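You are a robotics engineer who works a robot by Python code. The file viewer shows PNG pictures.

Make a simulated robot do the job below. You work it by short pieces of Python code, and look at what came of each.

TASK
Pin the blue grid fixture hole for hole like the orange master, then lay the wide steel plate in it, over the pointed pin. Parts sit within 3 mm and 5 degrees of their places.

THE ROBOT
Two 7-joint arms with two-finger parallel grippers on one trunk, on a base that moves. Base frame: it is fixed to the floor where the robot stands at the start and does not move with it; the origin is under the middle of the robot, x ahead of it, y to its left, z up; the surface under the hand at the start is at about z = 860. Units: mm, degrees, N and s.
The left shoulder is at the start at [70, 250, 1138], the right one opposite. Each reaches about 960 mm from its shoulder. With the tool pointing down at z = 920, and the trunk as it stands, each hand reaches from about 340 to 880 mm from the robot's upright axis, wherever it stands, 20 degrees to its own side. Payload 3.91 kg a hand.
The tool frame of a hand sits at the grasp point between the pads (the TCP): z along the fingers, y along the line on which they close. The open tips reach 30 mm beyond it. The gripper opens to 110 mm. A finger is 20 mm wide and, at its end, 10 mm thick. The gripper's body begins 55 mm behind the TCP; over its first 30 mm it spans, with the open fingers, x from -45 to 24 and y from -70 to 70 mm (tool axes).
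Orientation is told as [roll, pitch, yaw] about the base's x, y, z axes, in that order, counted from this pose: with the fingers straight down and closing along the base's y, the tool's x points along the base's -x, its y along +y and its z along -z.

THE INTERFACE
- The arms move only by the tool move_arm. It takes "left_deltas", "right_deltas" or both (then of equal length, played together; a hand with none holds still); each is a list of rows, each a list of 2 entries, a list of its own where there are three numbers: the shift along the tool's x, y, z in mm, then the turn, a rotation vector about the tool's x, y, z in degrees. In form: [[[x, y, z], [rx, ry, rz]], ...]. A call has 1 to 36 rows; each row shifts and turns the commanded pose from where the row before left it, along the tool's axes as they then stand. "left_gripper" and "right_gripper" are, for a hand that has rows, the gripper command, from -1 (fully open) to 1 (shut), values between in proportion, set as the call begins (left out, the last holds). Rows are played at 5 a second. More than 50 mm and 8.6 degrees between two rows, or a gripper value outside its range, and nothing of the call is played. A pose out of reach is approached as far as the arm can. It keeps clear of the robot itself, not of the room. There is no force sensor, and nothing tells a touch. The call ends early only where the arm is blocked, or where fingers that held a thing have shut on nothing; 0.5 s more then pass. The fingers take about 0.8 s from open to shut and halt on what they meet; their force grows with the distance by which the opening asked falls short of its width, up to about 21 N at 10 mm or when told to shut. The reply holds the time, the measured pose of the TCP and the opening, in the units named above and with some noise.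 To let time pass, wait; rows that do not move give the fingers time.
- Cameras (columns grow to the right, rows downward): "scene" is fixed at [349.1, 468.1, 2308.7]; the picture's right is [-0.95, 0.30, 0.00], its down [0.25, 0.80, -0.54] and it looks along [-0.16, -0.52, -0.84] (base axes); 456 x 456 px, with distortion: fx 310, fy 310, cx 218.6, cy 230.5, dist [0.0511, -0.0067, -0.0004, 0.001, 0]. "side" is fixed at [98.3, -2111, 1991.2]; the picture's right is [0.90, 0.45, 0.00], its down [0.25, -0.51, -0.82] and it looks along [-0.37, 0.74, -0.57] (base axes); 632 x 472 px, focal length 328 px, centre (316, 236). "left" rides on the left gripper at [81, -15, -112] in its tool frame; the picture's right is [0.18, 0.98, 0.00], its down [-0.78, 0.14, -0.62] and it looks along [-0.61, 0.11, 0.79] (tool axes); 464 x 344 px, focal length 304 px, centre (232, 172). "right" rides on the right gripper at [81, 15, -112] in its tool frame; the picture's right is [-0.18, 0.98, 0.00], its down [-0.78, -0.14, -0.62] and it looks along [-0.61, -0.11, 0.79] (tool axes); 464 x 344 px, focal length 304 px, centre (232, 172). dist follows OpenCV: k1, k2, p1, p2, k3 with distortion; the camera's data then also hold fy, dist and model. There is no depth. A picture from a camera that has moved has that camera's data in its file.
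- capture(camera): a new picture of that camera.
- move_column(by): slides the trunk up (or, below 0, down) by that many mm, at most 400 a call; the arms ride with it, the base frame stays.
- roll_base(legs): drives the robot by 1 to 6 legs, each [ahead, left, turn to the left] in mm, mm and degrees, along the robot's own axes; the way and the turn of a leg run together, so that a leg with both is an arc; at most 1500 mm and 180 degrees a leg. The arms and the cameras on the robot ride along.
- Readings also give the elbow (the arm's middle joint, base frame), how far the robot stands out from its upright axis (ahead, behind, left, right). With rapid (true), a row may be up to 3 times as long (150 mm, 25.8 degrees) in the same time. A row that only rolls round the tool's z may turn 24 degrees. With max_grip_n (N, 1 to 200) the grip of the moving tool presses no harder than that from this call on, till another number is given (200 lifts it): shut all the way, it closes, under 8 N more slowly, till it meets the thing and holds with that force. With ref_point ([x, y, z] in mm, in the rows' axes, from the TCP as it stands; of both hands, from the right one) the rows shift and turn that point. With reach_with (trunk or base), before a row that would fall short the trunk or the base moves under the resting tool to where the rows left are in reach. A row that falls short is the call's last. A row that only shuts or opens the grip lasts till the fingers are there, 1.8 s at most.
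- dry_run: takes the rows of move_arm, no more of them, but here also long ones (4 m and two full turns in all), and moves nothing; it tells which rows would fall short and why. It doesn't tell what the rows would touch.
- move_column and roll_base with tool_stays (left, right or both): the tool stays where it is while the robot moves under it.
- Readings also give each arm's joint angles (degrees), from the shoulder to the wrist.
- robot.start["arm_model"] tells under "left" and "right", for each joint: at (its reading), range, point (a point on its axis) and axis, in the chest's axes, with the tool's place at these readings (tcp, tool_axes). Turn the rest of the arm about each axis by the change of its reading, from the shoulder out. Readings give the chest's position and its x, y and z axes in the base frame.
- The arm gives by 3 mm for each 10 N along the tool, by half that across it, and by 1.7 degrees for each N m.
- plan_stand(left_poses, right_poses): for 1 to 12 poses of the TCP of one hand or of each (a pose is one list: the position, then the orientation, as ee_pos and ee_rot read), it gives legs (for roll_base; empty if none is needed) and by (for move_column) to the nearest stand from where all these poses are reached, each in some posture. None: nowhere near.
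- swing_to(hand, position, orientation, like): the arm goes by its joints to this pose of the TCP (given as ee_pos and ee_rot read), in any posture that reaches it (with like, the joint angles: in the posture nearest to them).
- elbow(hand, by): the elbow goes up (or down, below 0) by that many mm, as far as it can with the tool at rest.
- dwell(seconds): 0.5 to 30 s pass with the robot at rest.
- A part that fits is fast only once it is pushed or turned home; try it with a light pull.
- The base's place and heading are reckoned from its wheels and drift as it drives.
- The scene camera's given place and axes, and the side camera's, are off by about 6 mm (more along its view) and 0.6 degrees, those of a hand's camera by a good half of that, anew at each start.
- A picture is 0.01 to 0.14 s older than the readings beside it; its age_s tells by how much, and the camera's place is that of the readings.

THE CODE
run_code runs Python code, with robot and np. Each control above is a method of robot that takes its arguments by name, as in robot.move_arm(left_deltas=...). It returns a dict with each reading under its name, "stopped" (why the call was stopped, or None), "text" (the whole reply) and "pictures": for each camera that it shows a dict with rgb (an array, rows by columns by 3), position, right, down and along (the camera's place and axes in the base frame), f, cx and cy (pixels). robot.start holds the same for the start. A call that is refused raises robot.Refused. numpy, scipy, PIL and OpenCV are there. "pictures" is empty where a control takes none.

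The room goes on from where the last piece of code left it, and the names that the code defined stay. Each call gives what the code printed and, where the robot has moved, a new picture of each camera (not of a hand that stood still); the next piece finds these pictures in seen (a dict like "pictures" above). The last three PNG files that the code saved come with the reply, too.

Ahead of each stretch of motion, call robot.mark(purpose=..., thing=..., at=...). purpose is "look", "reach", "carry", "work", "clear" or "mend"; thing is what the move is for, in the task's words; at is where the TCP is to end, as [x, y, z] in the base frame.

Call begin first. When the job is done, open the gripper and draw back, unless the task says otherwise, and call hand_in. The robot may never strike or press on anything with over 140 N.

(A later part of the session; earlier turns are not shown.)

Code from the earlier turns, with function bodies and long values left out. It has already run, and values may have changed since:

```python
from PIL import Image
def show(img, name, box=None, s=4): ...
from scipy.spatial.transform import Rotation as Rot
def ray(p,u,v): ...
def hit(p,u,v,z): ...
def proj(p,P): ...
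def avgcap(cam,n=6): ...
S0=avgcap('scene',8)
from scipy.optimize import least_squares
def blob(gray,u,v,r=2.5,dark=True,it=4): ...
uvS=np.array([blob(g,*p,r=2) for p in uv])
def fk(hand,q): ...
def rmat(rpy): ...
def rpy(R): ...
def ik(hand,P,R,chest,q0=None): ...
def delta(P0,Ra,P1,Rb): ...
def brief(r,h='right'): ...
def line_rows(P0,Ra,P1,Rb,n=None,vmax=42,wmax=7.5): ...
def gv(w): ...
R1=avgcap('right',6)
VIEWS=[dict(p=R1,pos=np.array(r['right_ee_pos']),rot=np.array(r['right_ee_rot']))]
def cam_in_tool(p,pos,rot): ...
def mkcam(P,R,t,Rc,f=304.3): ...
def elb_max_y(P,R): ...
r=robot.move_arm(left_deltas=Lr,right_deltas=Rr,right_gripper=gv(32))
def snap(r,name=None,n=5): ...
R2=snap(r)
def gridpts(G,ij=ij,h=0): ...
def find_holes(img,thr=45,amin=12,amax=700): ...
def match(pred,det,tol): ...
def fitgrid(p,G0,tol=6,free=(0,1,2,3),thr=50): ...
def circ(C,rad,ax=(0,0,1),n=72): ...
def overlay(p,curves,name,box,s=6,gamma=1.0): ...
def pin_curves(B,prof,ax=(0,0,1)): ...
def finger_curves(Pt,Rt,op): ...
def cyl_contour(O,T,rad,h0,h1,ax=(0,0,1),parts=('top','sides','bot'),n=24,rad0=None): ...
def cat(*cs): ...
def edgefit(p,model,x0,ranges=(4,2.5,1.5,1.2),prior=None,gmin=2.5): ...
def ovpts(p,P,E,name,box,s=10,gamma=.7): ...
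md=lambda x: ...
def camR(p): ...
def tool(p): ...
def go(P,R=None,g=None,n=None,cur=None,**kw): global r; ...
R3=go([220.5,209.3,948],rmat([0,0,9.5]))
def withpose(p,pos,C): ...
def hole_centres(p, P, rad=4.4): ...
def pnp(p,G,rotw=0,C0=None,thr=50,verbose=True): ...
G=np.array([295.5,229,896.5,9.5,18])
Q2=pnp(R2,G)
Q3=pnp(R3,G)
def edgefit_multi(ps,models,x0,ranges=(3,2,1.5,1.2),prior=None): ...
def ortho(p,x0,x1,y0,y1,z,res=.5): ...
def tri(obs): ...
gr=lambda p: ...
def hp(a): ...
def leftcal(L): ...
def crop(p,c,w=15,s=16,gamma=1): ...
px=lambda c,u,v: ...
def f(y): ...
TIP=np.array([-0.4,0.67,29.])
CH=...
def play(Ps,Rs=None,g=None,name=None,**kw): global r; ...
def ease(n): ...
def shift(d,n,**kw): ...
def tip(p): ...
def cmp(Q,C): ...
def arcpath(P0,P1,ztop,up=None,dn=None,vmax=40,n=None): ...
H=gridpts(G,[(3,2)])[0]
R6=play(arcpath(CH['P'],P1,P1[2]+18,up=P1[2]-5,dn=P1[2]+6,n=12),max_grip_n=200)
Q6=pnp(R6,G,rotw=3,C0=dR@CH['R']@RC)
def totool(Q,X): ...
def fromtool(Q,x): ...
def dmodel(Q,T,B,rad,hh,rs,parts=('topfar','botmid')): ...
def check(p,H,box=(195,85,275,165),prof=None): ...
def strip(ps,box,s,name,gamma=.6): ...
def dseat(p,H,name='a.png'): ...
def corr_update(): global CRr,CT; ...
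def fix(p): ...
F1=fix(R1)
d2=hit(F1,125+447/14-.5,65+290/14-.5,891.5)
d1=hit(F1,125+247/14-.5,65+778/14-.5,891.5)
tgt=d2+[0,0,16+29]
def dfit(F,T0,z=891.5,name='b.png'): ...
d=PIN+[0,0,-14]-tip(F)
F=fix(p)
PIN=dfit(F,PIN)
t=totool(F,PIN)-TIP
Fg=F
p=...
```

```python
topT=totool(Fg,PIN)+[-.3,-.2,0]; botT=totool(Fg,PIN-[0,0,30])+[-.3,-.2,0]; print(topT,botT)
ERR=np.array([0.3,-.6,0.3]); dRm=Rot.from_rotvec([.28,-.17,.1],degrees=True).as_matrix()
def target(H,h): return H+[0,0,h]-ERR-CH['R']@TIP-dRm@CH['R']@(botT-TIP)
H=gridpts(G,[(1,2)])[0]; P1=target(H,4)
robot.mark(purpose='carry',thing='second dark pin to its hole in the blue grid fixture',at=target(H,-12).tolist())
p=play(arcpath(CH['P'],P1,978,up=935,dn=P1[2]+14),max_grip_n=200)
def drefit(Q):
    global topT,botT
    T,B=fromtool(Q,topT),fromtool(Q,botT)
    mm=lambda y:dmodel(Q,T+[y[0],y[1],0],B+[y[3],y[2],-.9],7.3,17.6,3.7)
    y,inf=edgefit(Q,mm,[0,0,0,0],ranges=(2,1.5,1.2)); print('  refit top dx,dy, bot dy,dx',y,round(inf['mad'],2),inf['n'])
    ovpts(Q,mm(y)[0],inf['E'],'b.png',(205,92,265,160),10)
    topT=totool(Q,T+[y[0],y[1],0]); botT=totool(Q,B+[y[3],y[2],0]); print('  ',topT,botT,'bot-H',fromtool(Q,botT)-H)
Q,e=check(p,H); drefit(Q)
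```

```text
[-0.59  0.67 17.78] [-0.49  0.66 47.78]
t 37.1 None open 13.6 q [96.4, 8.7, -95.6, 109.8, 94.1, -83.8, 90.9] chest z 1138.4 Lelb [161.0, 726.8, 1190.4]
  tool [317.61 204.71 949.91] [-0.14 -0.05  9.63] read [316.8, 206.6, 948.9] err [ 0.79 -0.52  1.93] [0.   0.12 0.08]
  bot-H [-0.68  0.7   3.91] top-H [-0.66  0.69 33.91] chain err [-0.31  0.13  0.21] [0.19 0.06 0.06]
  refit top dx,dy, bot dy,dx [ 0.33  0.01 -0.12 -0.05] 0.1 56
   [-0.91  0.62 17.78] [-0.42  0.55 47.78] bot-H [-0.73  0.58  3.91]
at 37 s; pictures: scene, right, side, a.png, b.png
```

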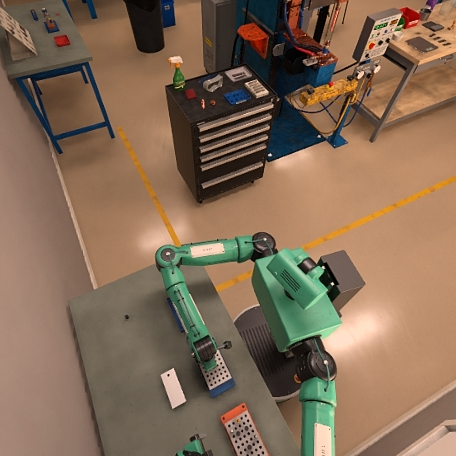

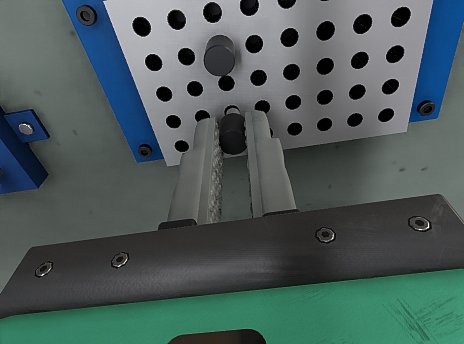

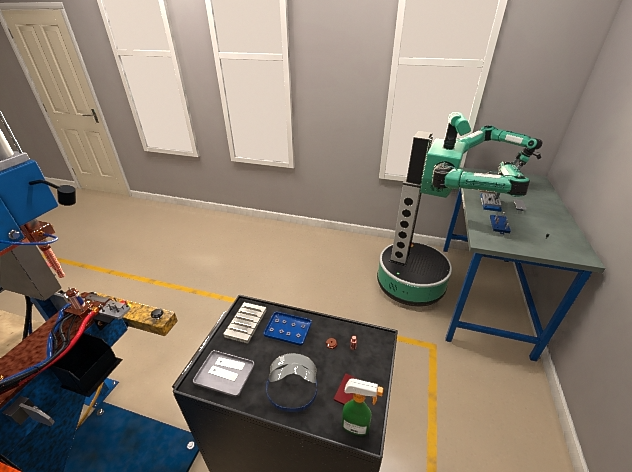

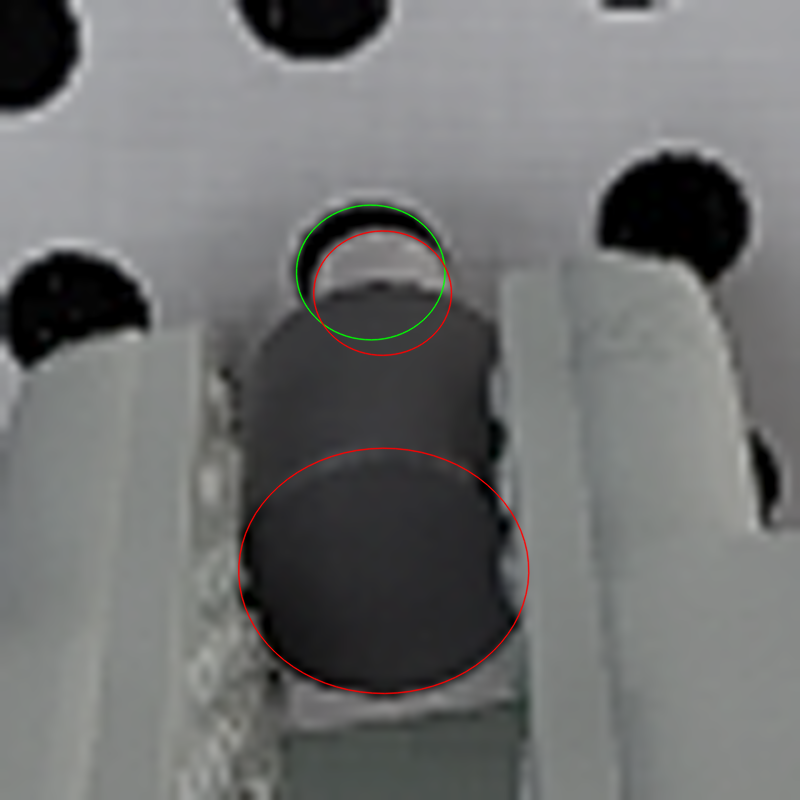

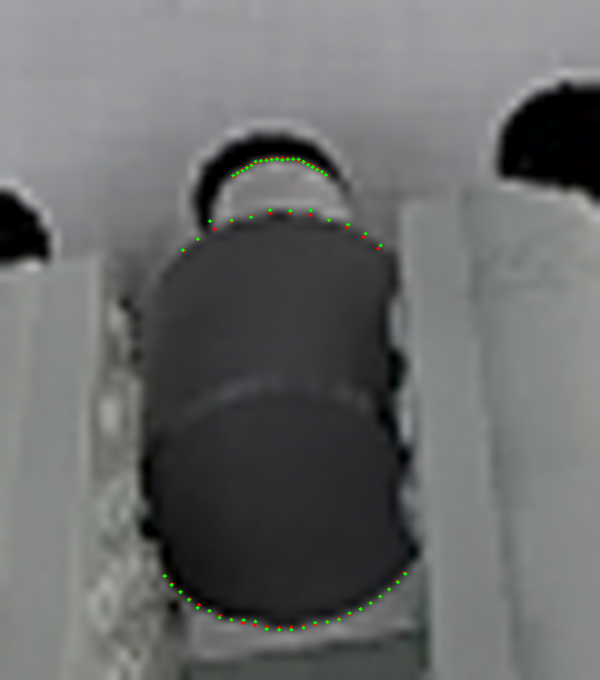

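```python
p=shift([.75,-.55,-2.5],2); Q,e=check(p,H)
if np.hypot(*e[:2])<.45:
    pb=p; p=shift([-e[0],-e[1],-6],3); Q,e=check(p,H); strip([pb,p],(208,98,258,170),9,'b.png')
```

```text
t 37.8 None open 13.6 q [96.6, 8.8, -96.2, 109.8, 94.0, -83.2, 90.7] chest z 1138.5 Lelb [161.0, 726.8, 1190.4]
  tool [318.52 205.06 946.11] [-0.17 -0.05  9.64] read [318.5, 204.2, 946.2] err [0.95 0.38 0.63] [-0.03  0.11  0.08]
  bot-H [ 0.52 -0.9   0.89] top-H [ 0.93 -0.78 30.89] chain err [ 0.2  -0.81 -0.31] [0.2  0.08 0.05]
at 38 s; pictures: scene, right, side, a.png
```

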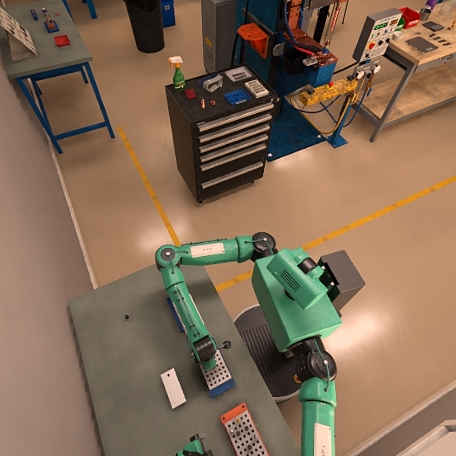

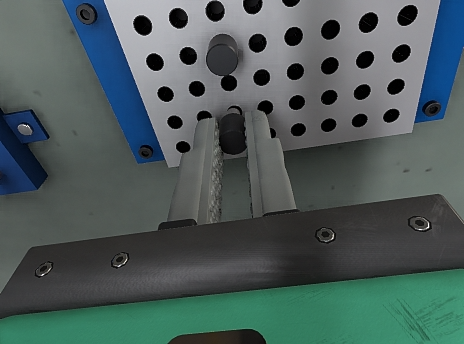

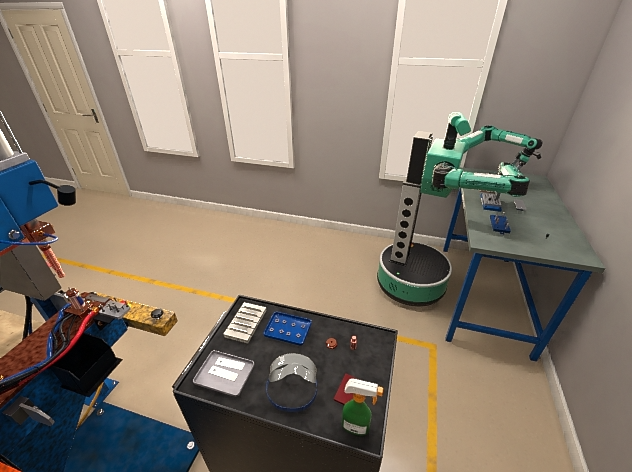

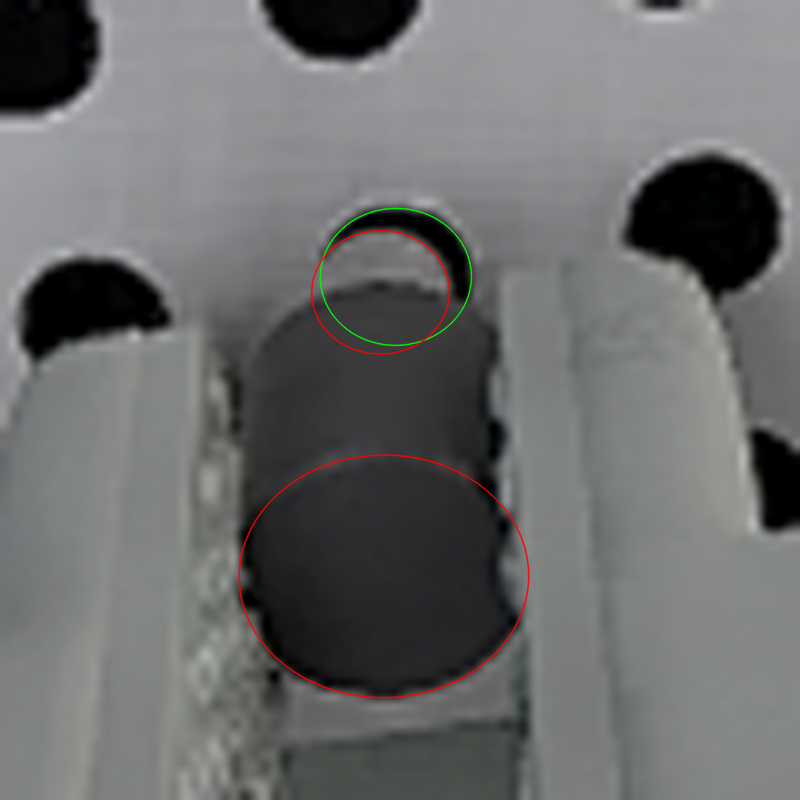

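```python
def enter(e,dz,gain=.9):
    l=np.array([-e[0],-e[1],0])*gain
    return play([CH['P']+l+[0,0,-.1*dz],CH['P']+l+[0,0,-.5*dz],CH['P']+l+[0,0,-dz]])
pb=p; p=enter(e,4.5); Q,e=check(p,H); strip([pb,p],(208,98,258,170),9,'b.png')
```

```text
t 38.9 None open 13.6 q [96.2, 8.8, -96.6, 109.7, 93.5, -82.9, 90.7] chest z 1138.5 Lelb [161.0, 726.8, 1190.4]
  tool [317.55 205.38 940.96] [-0.07 -0.03  9.73] read [319.3, 206.1, 942.2] err [ 0.45 -0.1  -0.02] [0.07 0.15 0.18]
  bot-H [ 0.95 -0.23 -4.09] top-H [ 1.38 -0.12 25.91] chain err [ 1.11 -0.95 -0.79] [0.21 0.1  0.08]
at 39 s; pictures: scene, right, side, a.png, b.png
```

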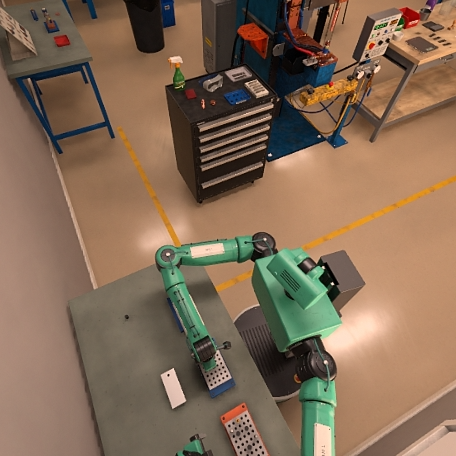

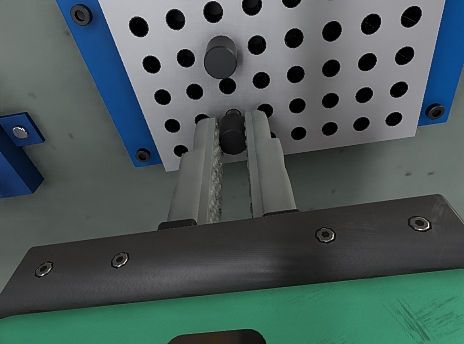

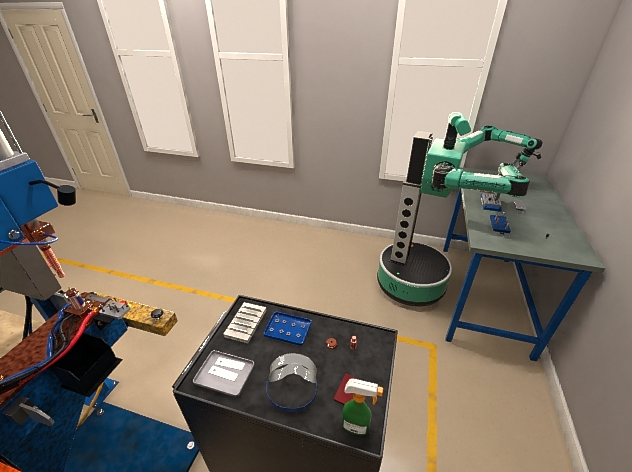

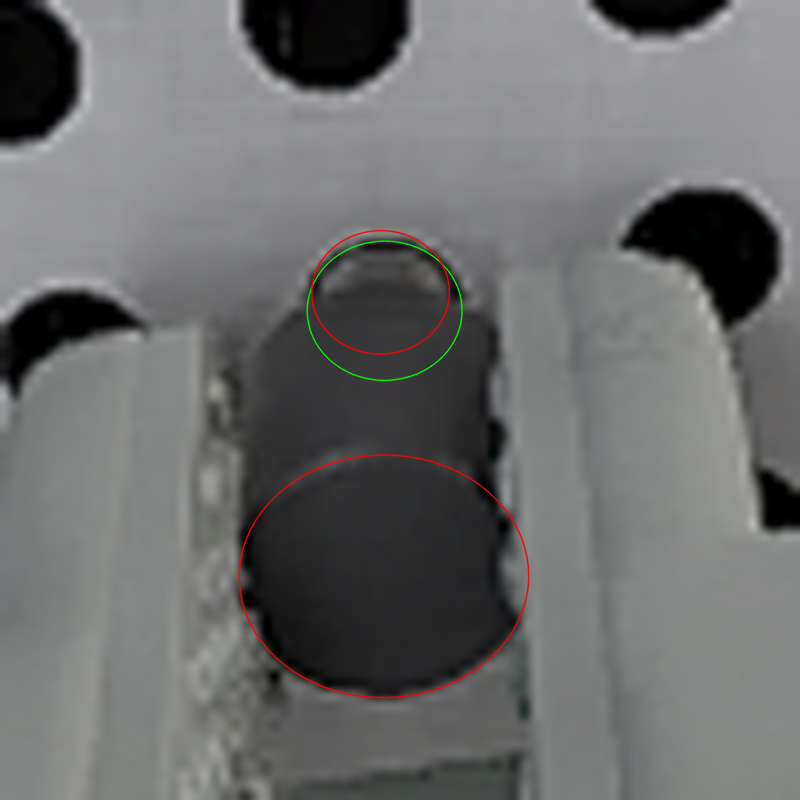

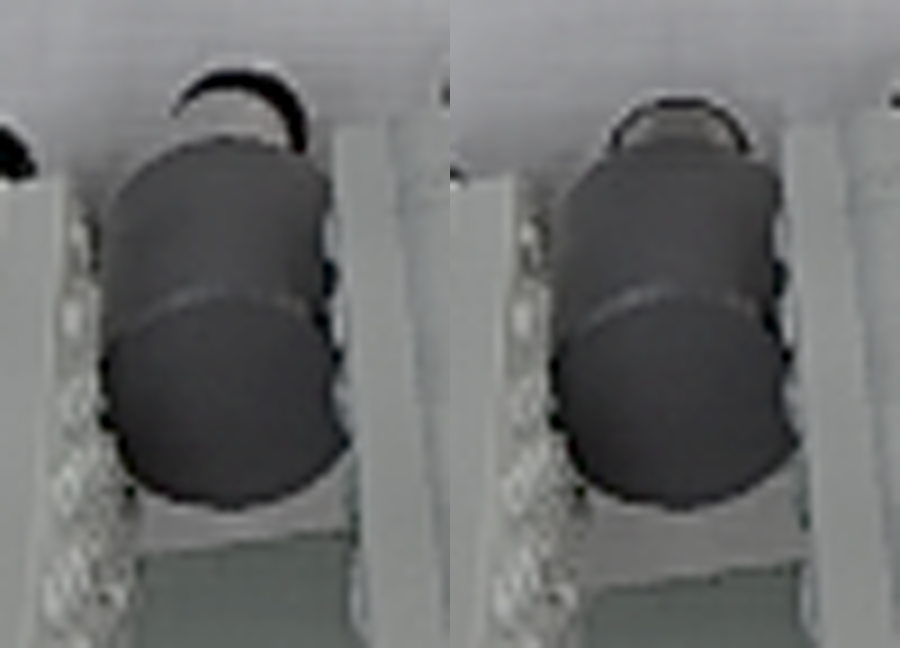

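```python
p=shift([0,0,-11],4); Q=dseat(p,H); print(fromtool(Q,botT)-H)
```

```text
t 40.0 None open 13.6 q [95.4, 8.5, -97.4, 109.6, 92.4, -82.4, 91.0] chest z 1138.5 Lelb [161.0, 726.8, 1190.4]
  tool [318.21 206.32 930.5 ] [-0.17 -0.04  9.69] read [318.9, 205.8, 930.6] err [1.1  0.84 0.53] [-0.03  0.12  0.13]
  seat fit [-0.19  0.31 18.28] 0.19 tip [0.34 0.27 5.16] chain err [ 0.57 -0.54  0.68] [0.11 0.04 0.06]
[  0.44   0.15 -13.62]
at 40 s; pictures: scene, right, side, a.png
```

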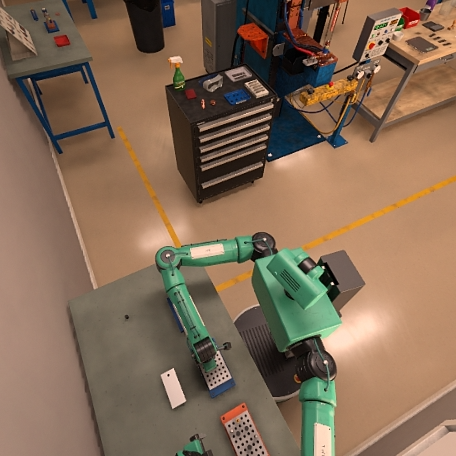

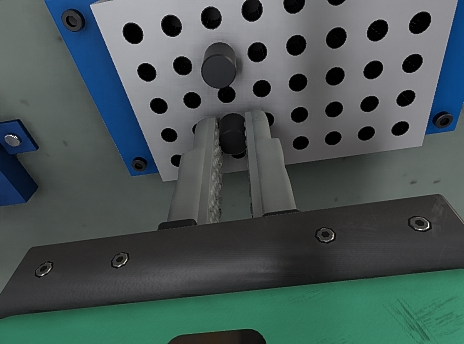

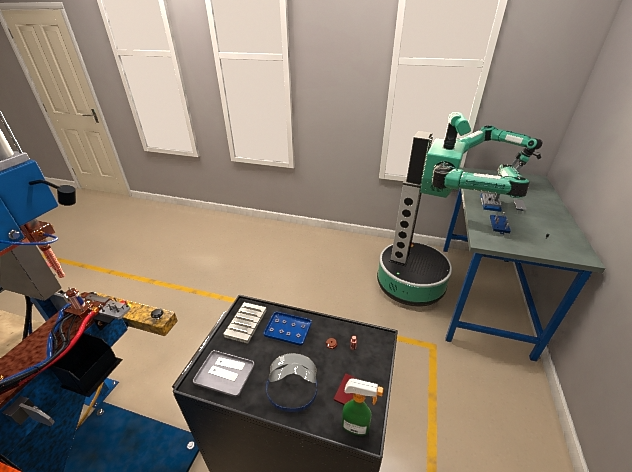

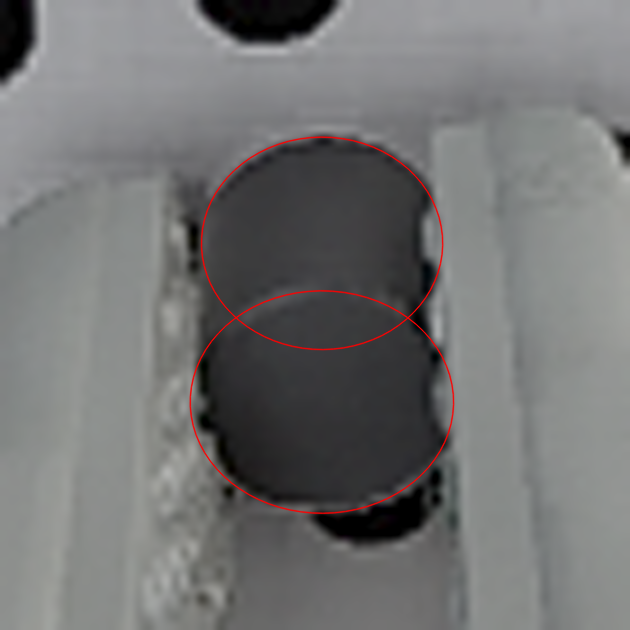

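```python
robot.mark(purpose='clear',thing='second dark pin in the blue grid fixture',at=(CH['P']+[0,0,1]).tolist())
p=play([CH['P']+[0,0,.3],CH['P']+[0,0,1]],g=gv(30)); Q=dseat(p,H)
corr_update()
d1=hit(F1,125+247/14-.5,65+778/14-.5,893)+[0,-.2,0]; tgt=d1+[-1,0,14+29]
robot.mark(purpose='reach',thing='third dark pin on the bench',at=(d1+[0,0,15]).tolist())
p=play(arcpath(CH['P'],tgt,985,up=CH['P'][2]+20,dn=tgt[2]+15))
F=fix(p); PIN=dfit(F,d1,893); print(tip(F))
d=PIN+[0,0,-14.5]-tip(F)
if np.hypot(*d[:2])<4:
    p=shift(d,5); F=fix(p); PIN=dfit(F,PIN,893); t=totool(F,PIN)-TIP; print('pin top from tip, tool axes',t); Fg=F
    if abs(t[1])<1.3 and abs(t[0])<3:
        p=play([CH['P']],g=1,max_grip_n=7); strip([Fg,p],(195,95,270,165),8,'c.png')
```

```text
t 41.0 None open 29.6 q [95.5, 8.5, -97.2, 109.6, 92.7, -82.6, 90.9] chest z 1138.5 Lelb [161.0, 726.8, 1190.4]
  tool [318.27 205.01 932.58] [-0.31 -0.    9.65] read [319.6, 205.9, 932.8] err [ 1.17 -0.48  1.61] [-0.17  0.14  0.09]
  seat fit [-0.4   0.24 18.11] 0.17 tip [0.5  0.23 6.2 ] chain err [ 0.73 -0.57  0.72] [0.08 0.07 0.05]
corr [-0.79 -0.98 -0.97] [0.51 0.51 0.61] [-0.06  0.13  0.17]
t 45.9 None open 29.6 q [93.1, 31.8, -96.7, 72.6, 93.5, -85.9, 30.9] chest z 1138.9 Lelb [158.5, 726.2, 1191.8]
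  tool [613.42 -89.51 938.2 ] [-0.36 -0.07  9.63] read [612.6, -87.8, 936.3] err [1.61 0.46 2.2 ] [-0.21  0.06  0.07]
  pin [612.99 -90.89   7.33] 0.14898799791623332 94
[613.13 -89.51 908.31]
t 47.1 None open 29.6 q [90.6, 31.9, -96.9, 72.4, 91.9, -83.8, 30.7] chest z 1138.9 Lelb [158.5, 726.2, 1191.8]
  tool [613.25 -91.61 908.12] [-0.38 -0.08  9.65] read [613.6, -90.2, 907.6] err [ 1.58 -0.25  1.92] [-0.23  0.05  0.09]
  pin [612.02 -90.32   7.29] 0.20606673783926294 90
pin top from tip, tool axes [  0.66   1.39 -14.78]
at 47 s; pictures: scene, right, side, a.png, b.png
```

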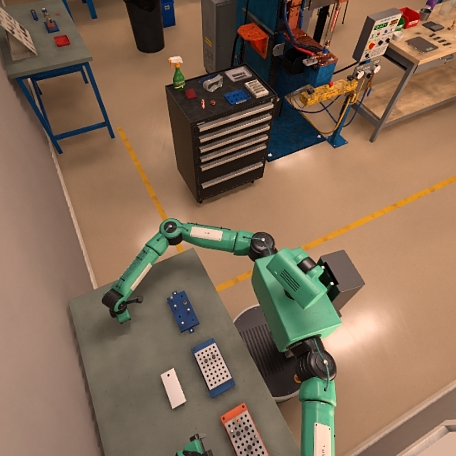

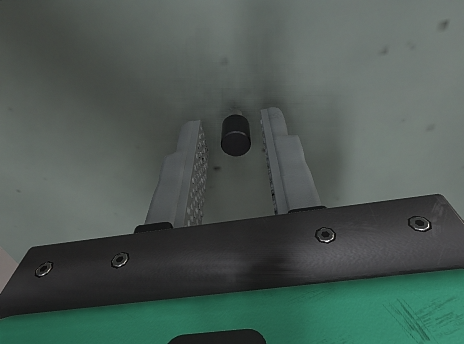

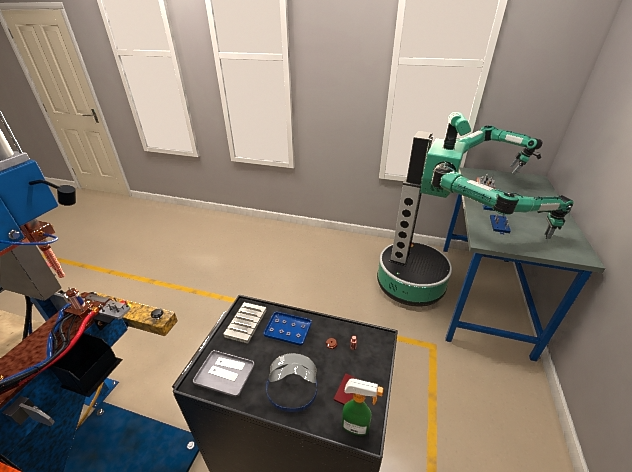

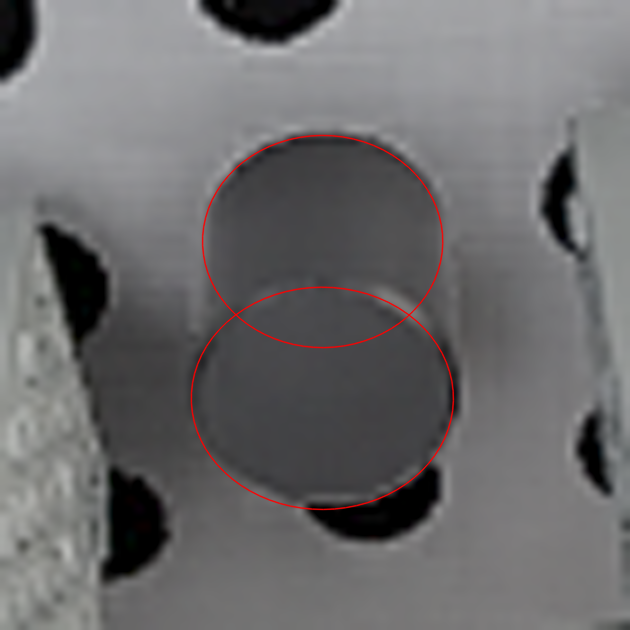

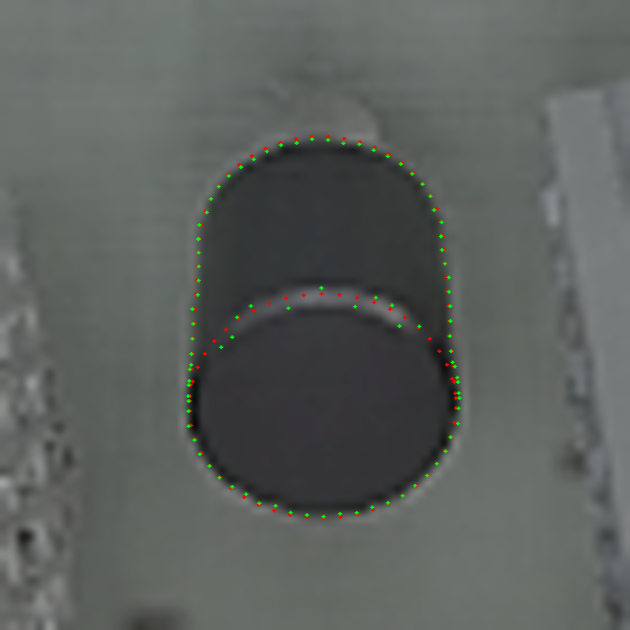

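```python
p=play([CH['P']+CH['R']@[0,1.2,0]]*5,g=1,max_grip_n=7); pc=p; strip([Fg,p],(195,95,270,165),8,'c.png')
assert 12.5<r['right_opening']<15.5
Fc=fix(p); zt=(totool(Fg,PIN)[2]+totool(Fc,PIN)[2])/2; print(totool(Fg,PIN),totool(Fc,PIN))
topT=np.array([totool(Fg,PIN)[0],.6,zt]); botT=topT+[.1,0,30]
ERR=np.array([0.4,-.6,0.2]); dRm=Rot.from_rotvec([.2,0,.08],degrees=True).as_matrix()
H=gridpts(G,[(2,5)])[0]; P1=target(H,3)
robot.mark(purpose='carry',thing='third dark pin to its hole in the blue grid fixture',at=target(H,-12).tolist())
p=play(arcpath(CH['P'],P1,982,up=935,dn=P1[2]+16)+[P1],max_grip_n=200)
Q,e=check(p,H); drefit(Q)
```

```text
t 48.6 None open 14.2 q [90.5, 31.8, -96.8, 72.4, 92.0, -83.8, 30.8] chest z 1138.9 Lelb [158.5, 726.2, 1191.8]
  tool [612.18 -89.53 907.68] [-0.16 -0.03  9.77] read [612.9, -88.3, 907.6] err [0.71 0.64 1.49] [-0.02  0.14  0.21]
[ 0.26  2.06 14.22] [-0.46 -0.23 13.79]
t 54.1 None open 13.8 q [96.6, 0.6, -95.9, 106.0, 94.4, -83.1, 95.1] chest z 1136.4 Lelb [156.4, 728.6, 1189.8]
  tool [291.41 257.13 942.92] [-0.43  0.    9.77] read [291.7, 258.5, 943.2] err [ 0.46  1.38 -0.4 ] [-0.3   0.12  0.21]
  bot-H [0.16 0.7  2.06] top-H [ 0.17  0.79 32.06] chain err [ 0.57  0.16 -0.74] [-0.01  0.01  0.04]
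  refit top dx,dy, bot dy,dx [1.18 0.46 0.48 1.18] 0.13 53
   [-0.98  0.86 14.01] [-0.88  0.88 44.01] bot-H [1.34 1.18 2.06]
at 54 s; pictures: scene, right, side, c.png, a.png, b.png
```

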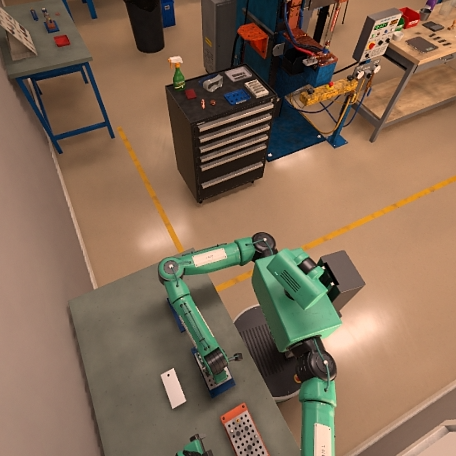

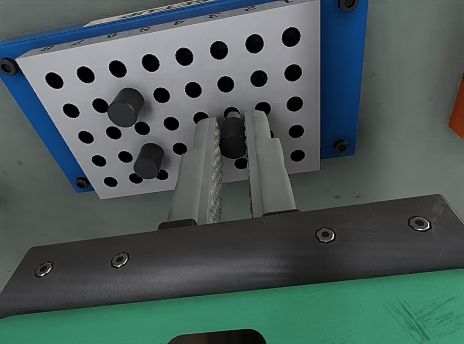

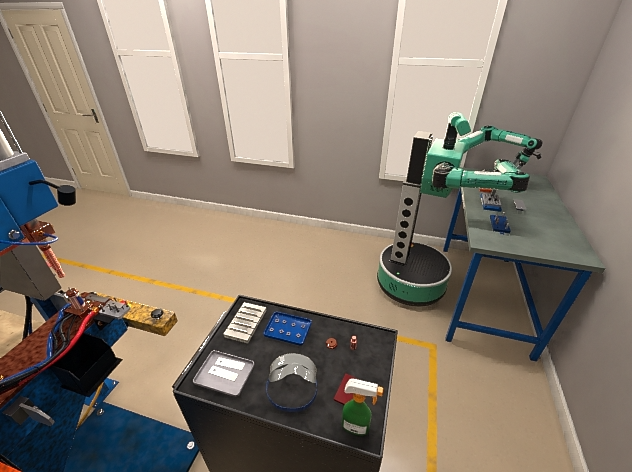

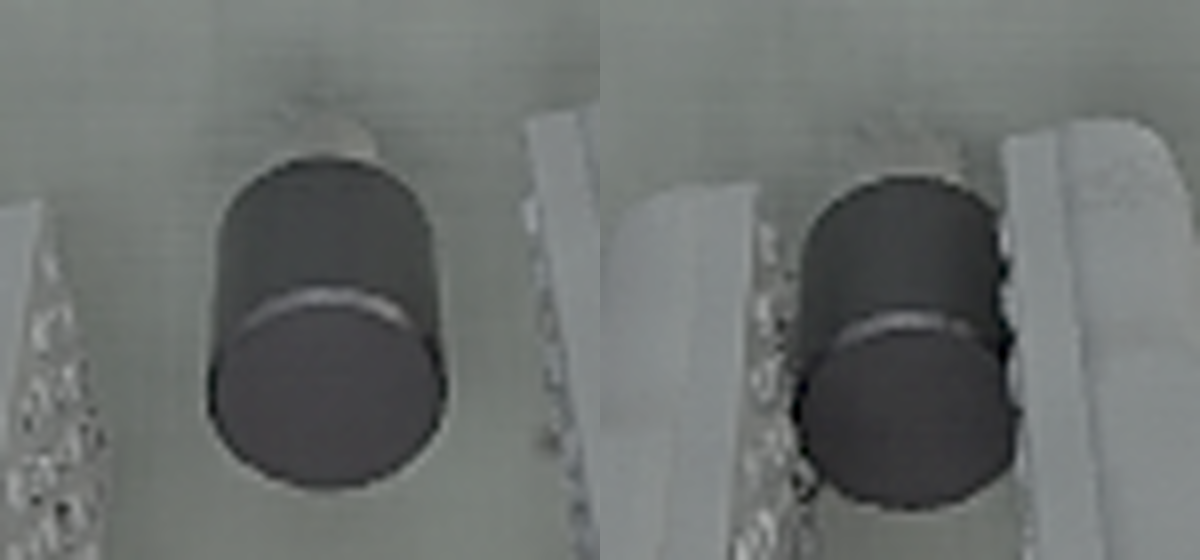

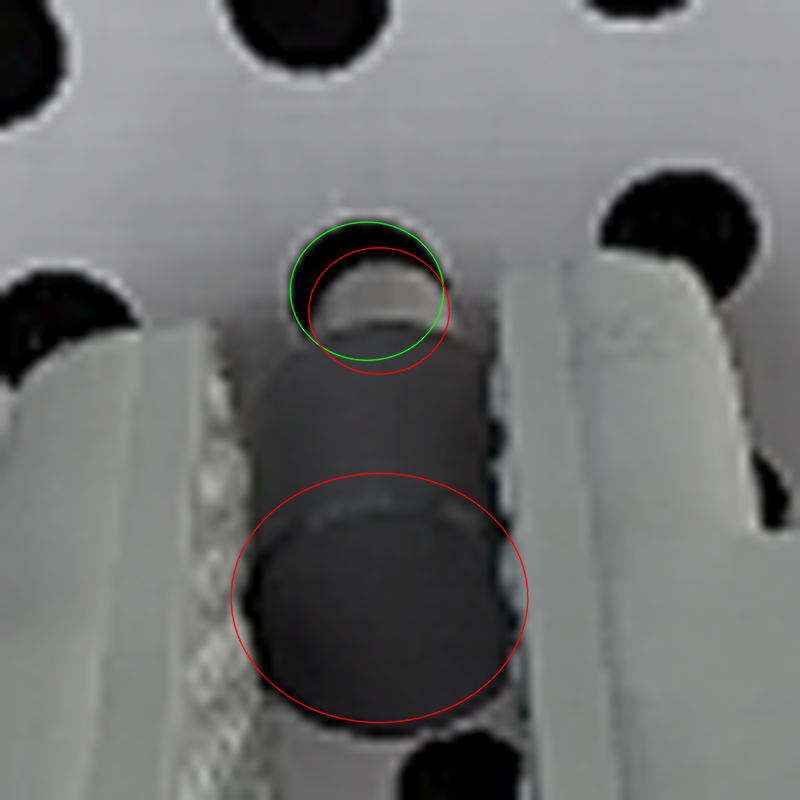

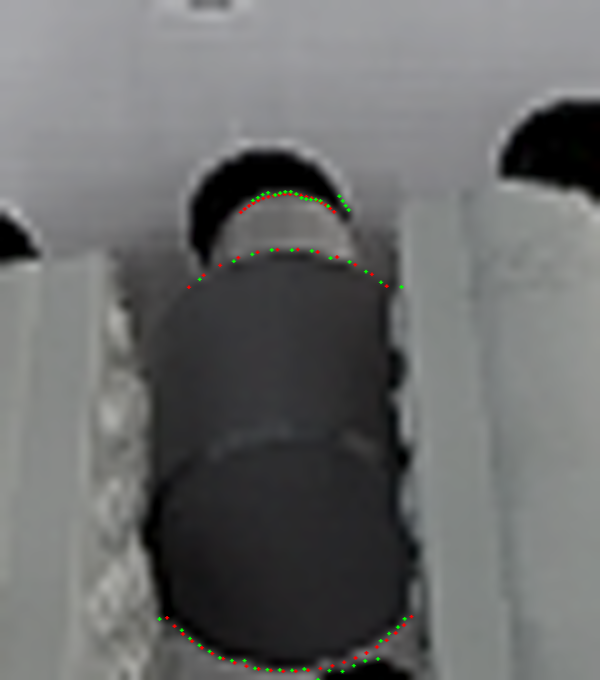

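```python
def leftview(H,curves,name='c.png',up=12,w=28,s=14):
    Lx=avgcap('left',10); QLx,_=leftcal(Lx); c=proj(QLx,H+[0,0,up])[0].astype(int)
    box=(c[0]-w,c[1]-w,min(464,c[0]+w),c[1]+w)
    overlay(QLx,curves,'t1.png',box,s,.8); overlay(QLx,[],'t2.png',box,s,.8)
    a=np.hstack([np.array(Image.open('t1.png')),np.array(Image.open('t2.png'))]); import os; os.remove('t1.png'); os.remove('t2.png'); Image.fromarray(a).save(name); return QLx
B=fromtool(Q,botT)
QLx=leftview(H,[(circ(H,4.4),(0,255,0))]+pin_curves(B,[(0,4),(12,7.3)]),w=22)
```

```text
left [  2.48   0.62   3.14   0.1    0.38  -0.37 249.33 505.39   9.47] 0.09284684478157472 11 15
at 54 s; pictures: c.png
```

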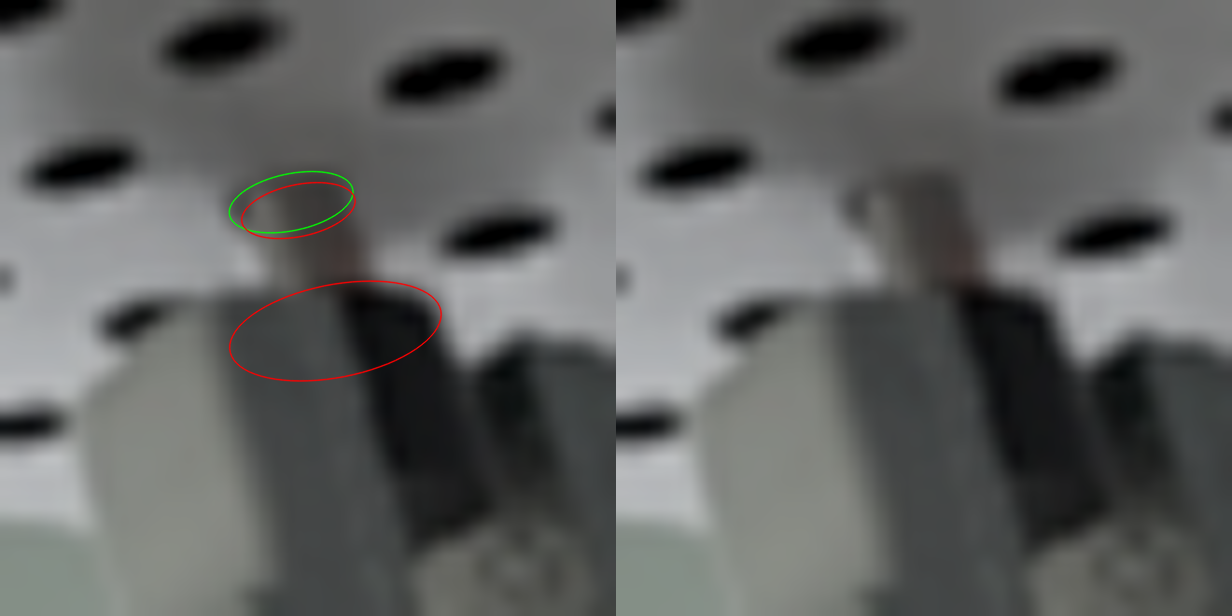

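```python
botT[1]=.72
p=shift([-1.2,-.65,0],1); Q,e=check(p,H)
if np.hypot(*e[:2])<1.0:
    pb=p; p=enter(e,6,.8); Q,e=check(p,H); strip([pb,p],(208,98,258,170),9,'b.png')
```

```text
t 54.6 None open 13.8 q [96.6, 0.8, -95.9, 106.5, 94.4, -83.1, 95.5] chest z 1136.4 Lelb [156.4, 728.6, 1189.8]
  tool [289.51 255.2  944.26] [-0.3  -0.13  9.68] read [290.6, 256.6, 943.5] err [-0.24  0.11  0.95] [-0.14  0.01  0.12]
  bot-H [-0.2  -0.25  1.98] top-H [-0.23 -0.03 31.98] chain err [ 0.2  -0.48 -0.82] [ 0.   -0.01  0.  ]
t 55.6 None open 13.8 q [96.2, 0.6, -96.3, 106.4, 93.9, -82.8, 95.5] chest z 1136.4 Lelb [156.4, 728.6, 1189.8]
  tool [289.92 255.2  940.39] [-0.37 -0.06  9.72] read [290.5, 256.9, 938.0] err [ 0.   -0.1   3.08] [-0.23  0.06  0.17]
  bot-H [-0.16  0.24 -2.55] top-H [-0.2   0.47 27.45] chain err [ 0.07 -0.18  0.65] [-0.01 -0.03  0.03]
at 56 s; pictures: scene, right, side, a.png, b.png
```

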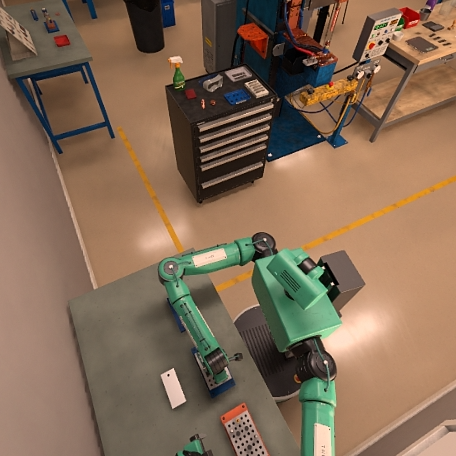

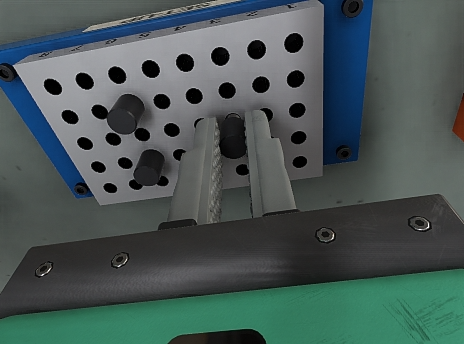

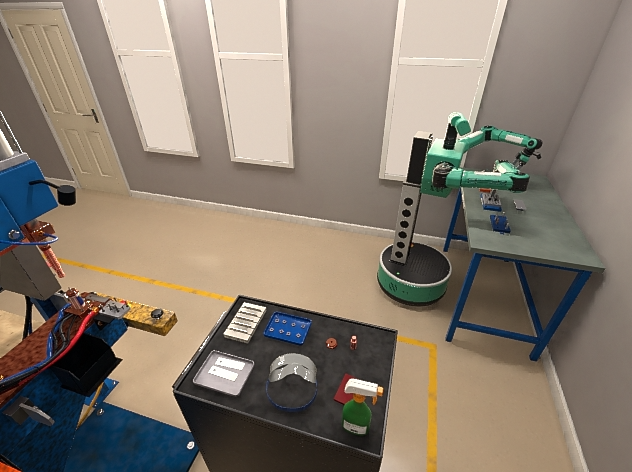

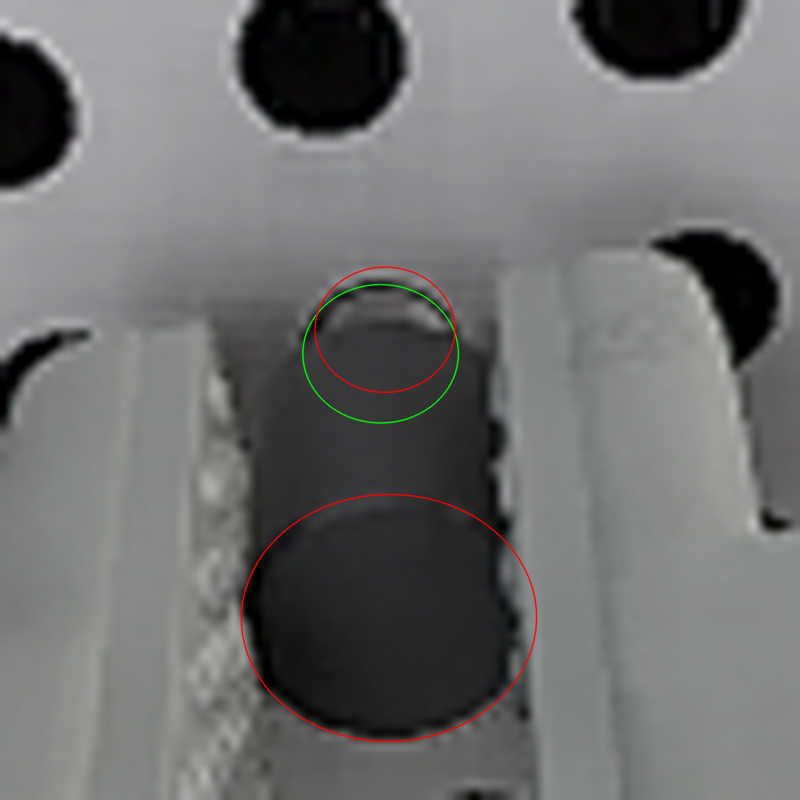

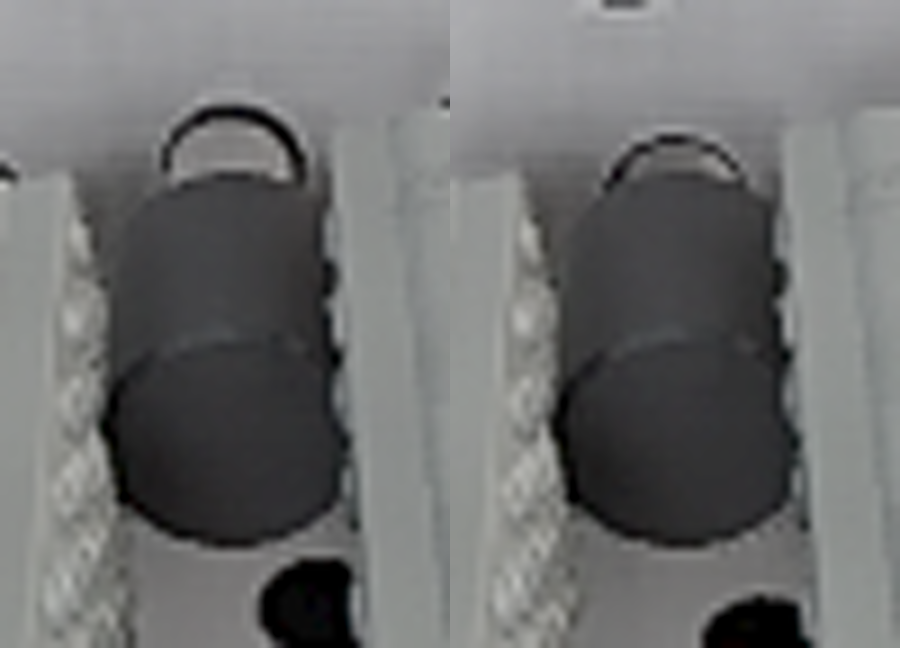

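```python
p=shift([0,-.1,-10],4); Q=dseat(p,H); e=fromtool(Q,botT)-H; print(e)
assert e[2]<-10.5
robot.mark(purpose='clear',thing='third dark pin in the blue grid fixture',at=(CH['P']+[0,0,1]).tolist())
p=play([CH['P']+[0,0,.3],CH['P']+[0,0,1]],g=gv(27)); Q=dseat(p,H); corr_update()
# scene camera tied to the grid and the two bench pins
Xs=np.vstack([gridpts(G),[569.3,-54.7,892.5],[612.6,-90.5,892.5]]); gS=gr(S0)
Us=np.vstack([uvS,blob(gS,100+226/6-.5,270+307/6-.5,2.5),blob(gS,100+160/6-.5,270+281/6-.5,2.5)]); Xs[-2:,2]=884
def mkS(x):
    C=Rot.from_rotvec(x[3:],degrees=True).as_matrix()@camR(S0); q=dict(S0); q.update(position=S0['position']+x[:3],right=C[:,0],down=C[:,1],along=C[:,2]); return q
s=least_squares(lambda x:np.r_[(proj(mkS(x),Xs)-Us).ravel()/.15,x[:3]/10,x[3:]/.6],np.zeros(6)); QS=mkS(s.x); print(s.x,s.fun[-10:-6]*.15)
sp=lambda u,v:(155+u/16-.5,280+v/16-.5)
show(Q2['rgb'],'b.png',(0,110,120,220),8)
print('h3',tri([(QS,*sp(607,641)),(Q2,*blob(Q2['rgb'][...,2],55,148,5))]),'h2',tri([(QS,*sp(393,588)),(Q2,*blob(Q2['rgb'][...,2],42,189,5))]))
print('s4',tri([(QS,*sp(442,685)),(Q2,62.5,208)]))
```

```text
t 56.7 None open 13.8 q [95.4, 0.6, -97.0, 106.4, 92.9, -82.2, 95.7] chest z 1136.5 Lelb [156.4, 728.6, 1189.8]
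  tool [291.02 254.85 928.97] [-0.33 -0.13  9.69] read [291.3, 256.2, 928.9] err [ 1.11 -0.36  1.66] [-0.18  0.01  0.13]
  seat fit [-0.18  0.08 18.12] 0.28 tip [-0.89 -0.2   3.1 ] chain err [-0.14 -0.44  1.29] [ 0.08 -0.08  0.02]
[ -0.36  -0.09 -11.91]
t 57.8 None open 26.6 q [95.4, 0.6, -97.1, 106.4, 92.8, -82.2, 95.7] chest z 1136.4 Lelb [156.4, 728.6, 1189.8]
  tool [290.25 255.42 928.39] [-0.33 -0.14  9.67] read [289.8, 256.6, 927.5] err [0.33 0.22 0.08] [-0.17 -0.    0.11]
  seat fit [-0.28  0.11 18.04] 0.18 tip [-0.92 -0.28  2.08] chain err [-0.17 -0.51 -0.73] [ 0.   -0.06 -0.01]
corr [-0.68 -0.93 -1.04] [0.57 0.49 0.69] [-0.06  0.12  0.19]
[-13.77   7.57  -2.56  -0.48  -0.22   0.08] [-0.18 -0.19  0.11 -0.12]
h3 (array([326.98,  15.04, 877.51]), [1.5, 1.5]) h2 (array([381.91, -19.58, 877.5 ]), [0.62, 0.62])
s4 (array([373.8 ,  25.27, 918.1 ]), [0.62, 0.62])
at 58 s; pictures: scene, right, side, a.png, b.png
```

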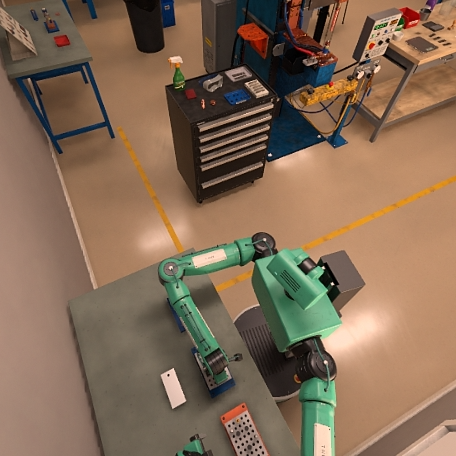

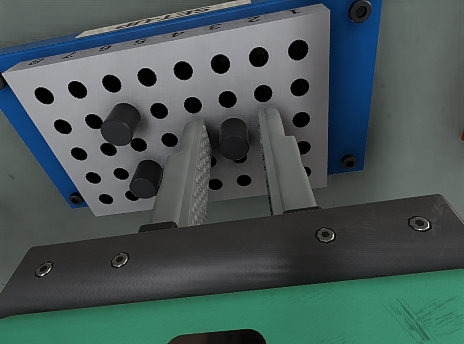

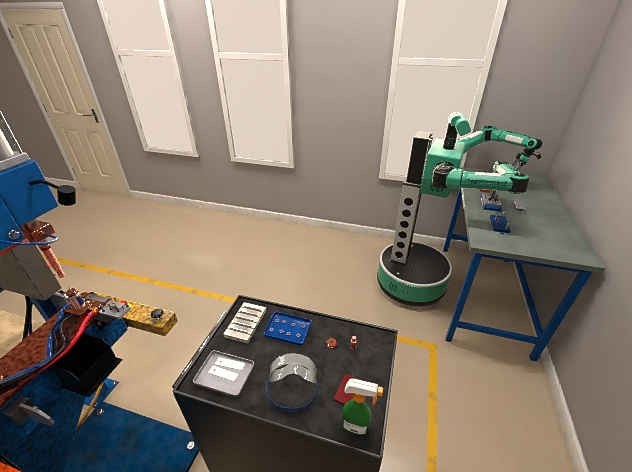

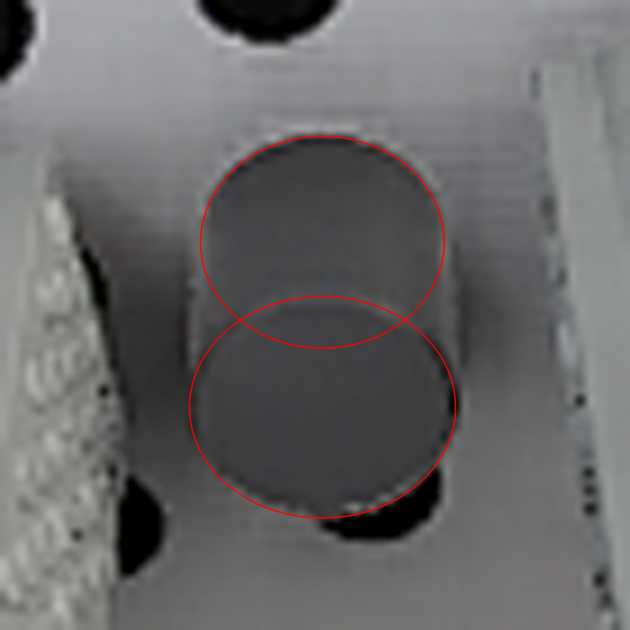

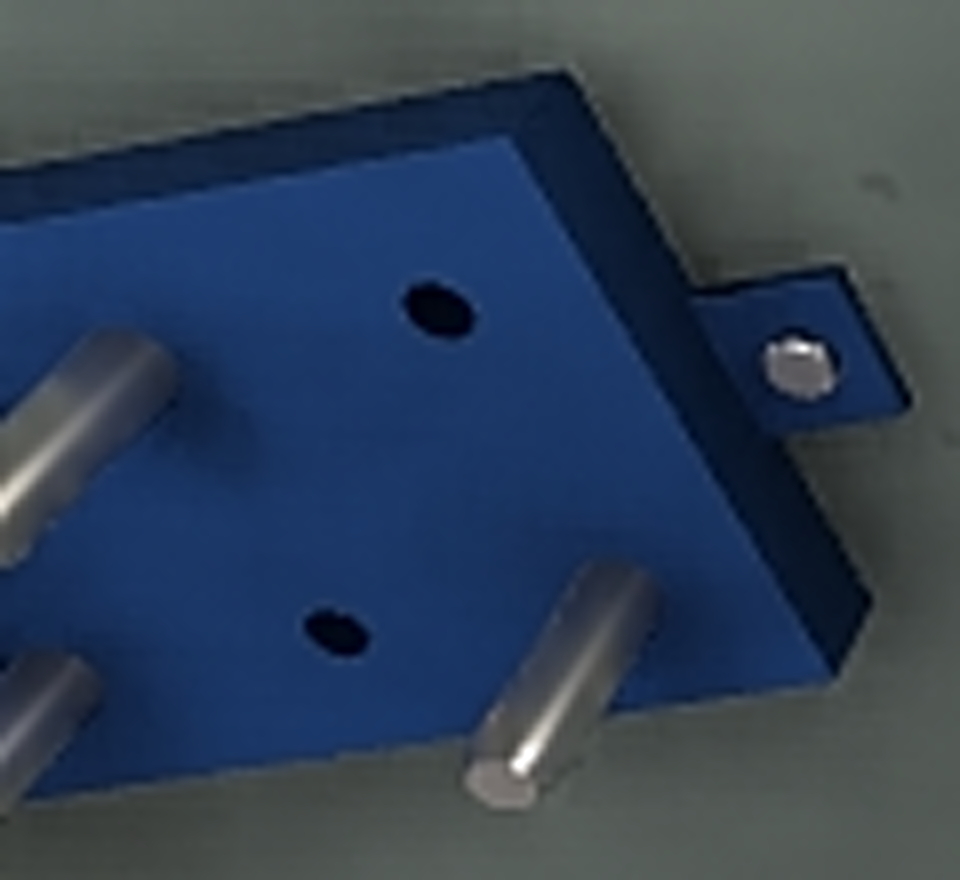

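```python
s4=np.array([373.8,25.0,918]); tgt=s4+[-.5,0,12+29]
robot.mark(purpose='reach',thing='first steel pin in the holder',at=(s4+[0,0,5]).tolist())
p=play(arcpath(CH['P'],tgt,982,up=CH['P'][2]+24,dn=tgt[2]+8)); FH=F=fix(p); print(tip(F))
show(p['rgb'],'a.png',(0,0,330,200),4)
print(find_holes(p['rgb'],22))
```

```text
t 61.1 None open 26.6 q [97.1, 35.7, -95.9, 118.1, 93.7, -85.9, 72.3] chest z 1137.7 Lelb [157.4, 727.1, 1192.8]
  tool [375.36  24.33 961.07] [-0.24 -0.22  9.67] read [374.7, 25.4, 959.9] err [ 2.06 -0.67  2.07] [-0.07 -0.06  0.11]
[375.25  24.44 931.12]
[[167.84  98.61  11.03  12.88   0.13]]
at 61 s; pictures: scene, right, side, a.png
```

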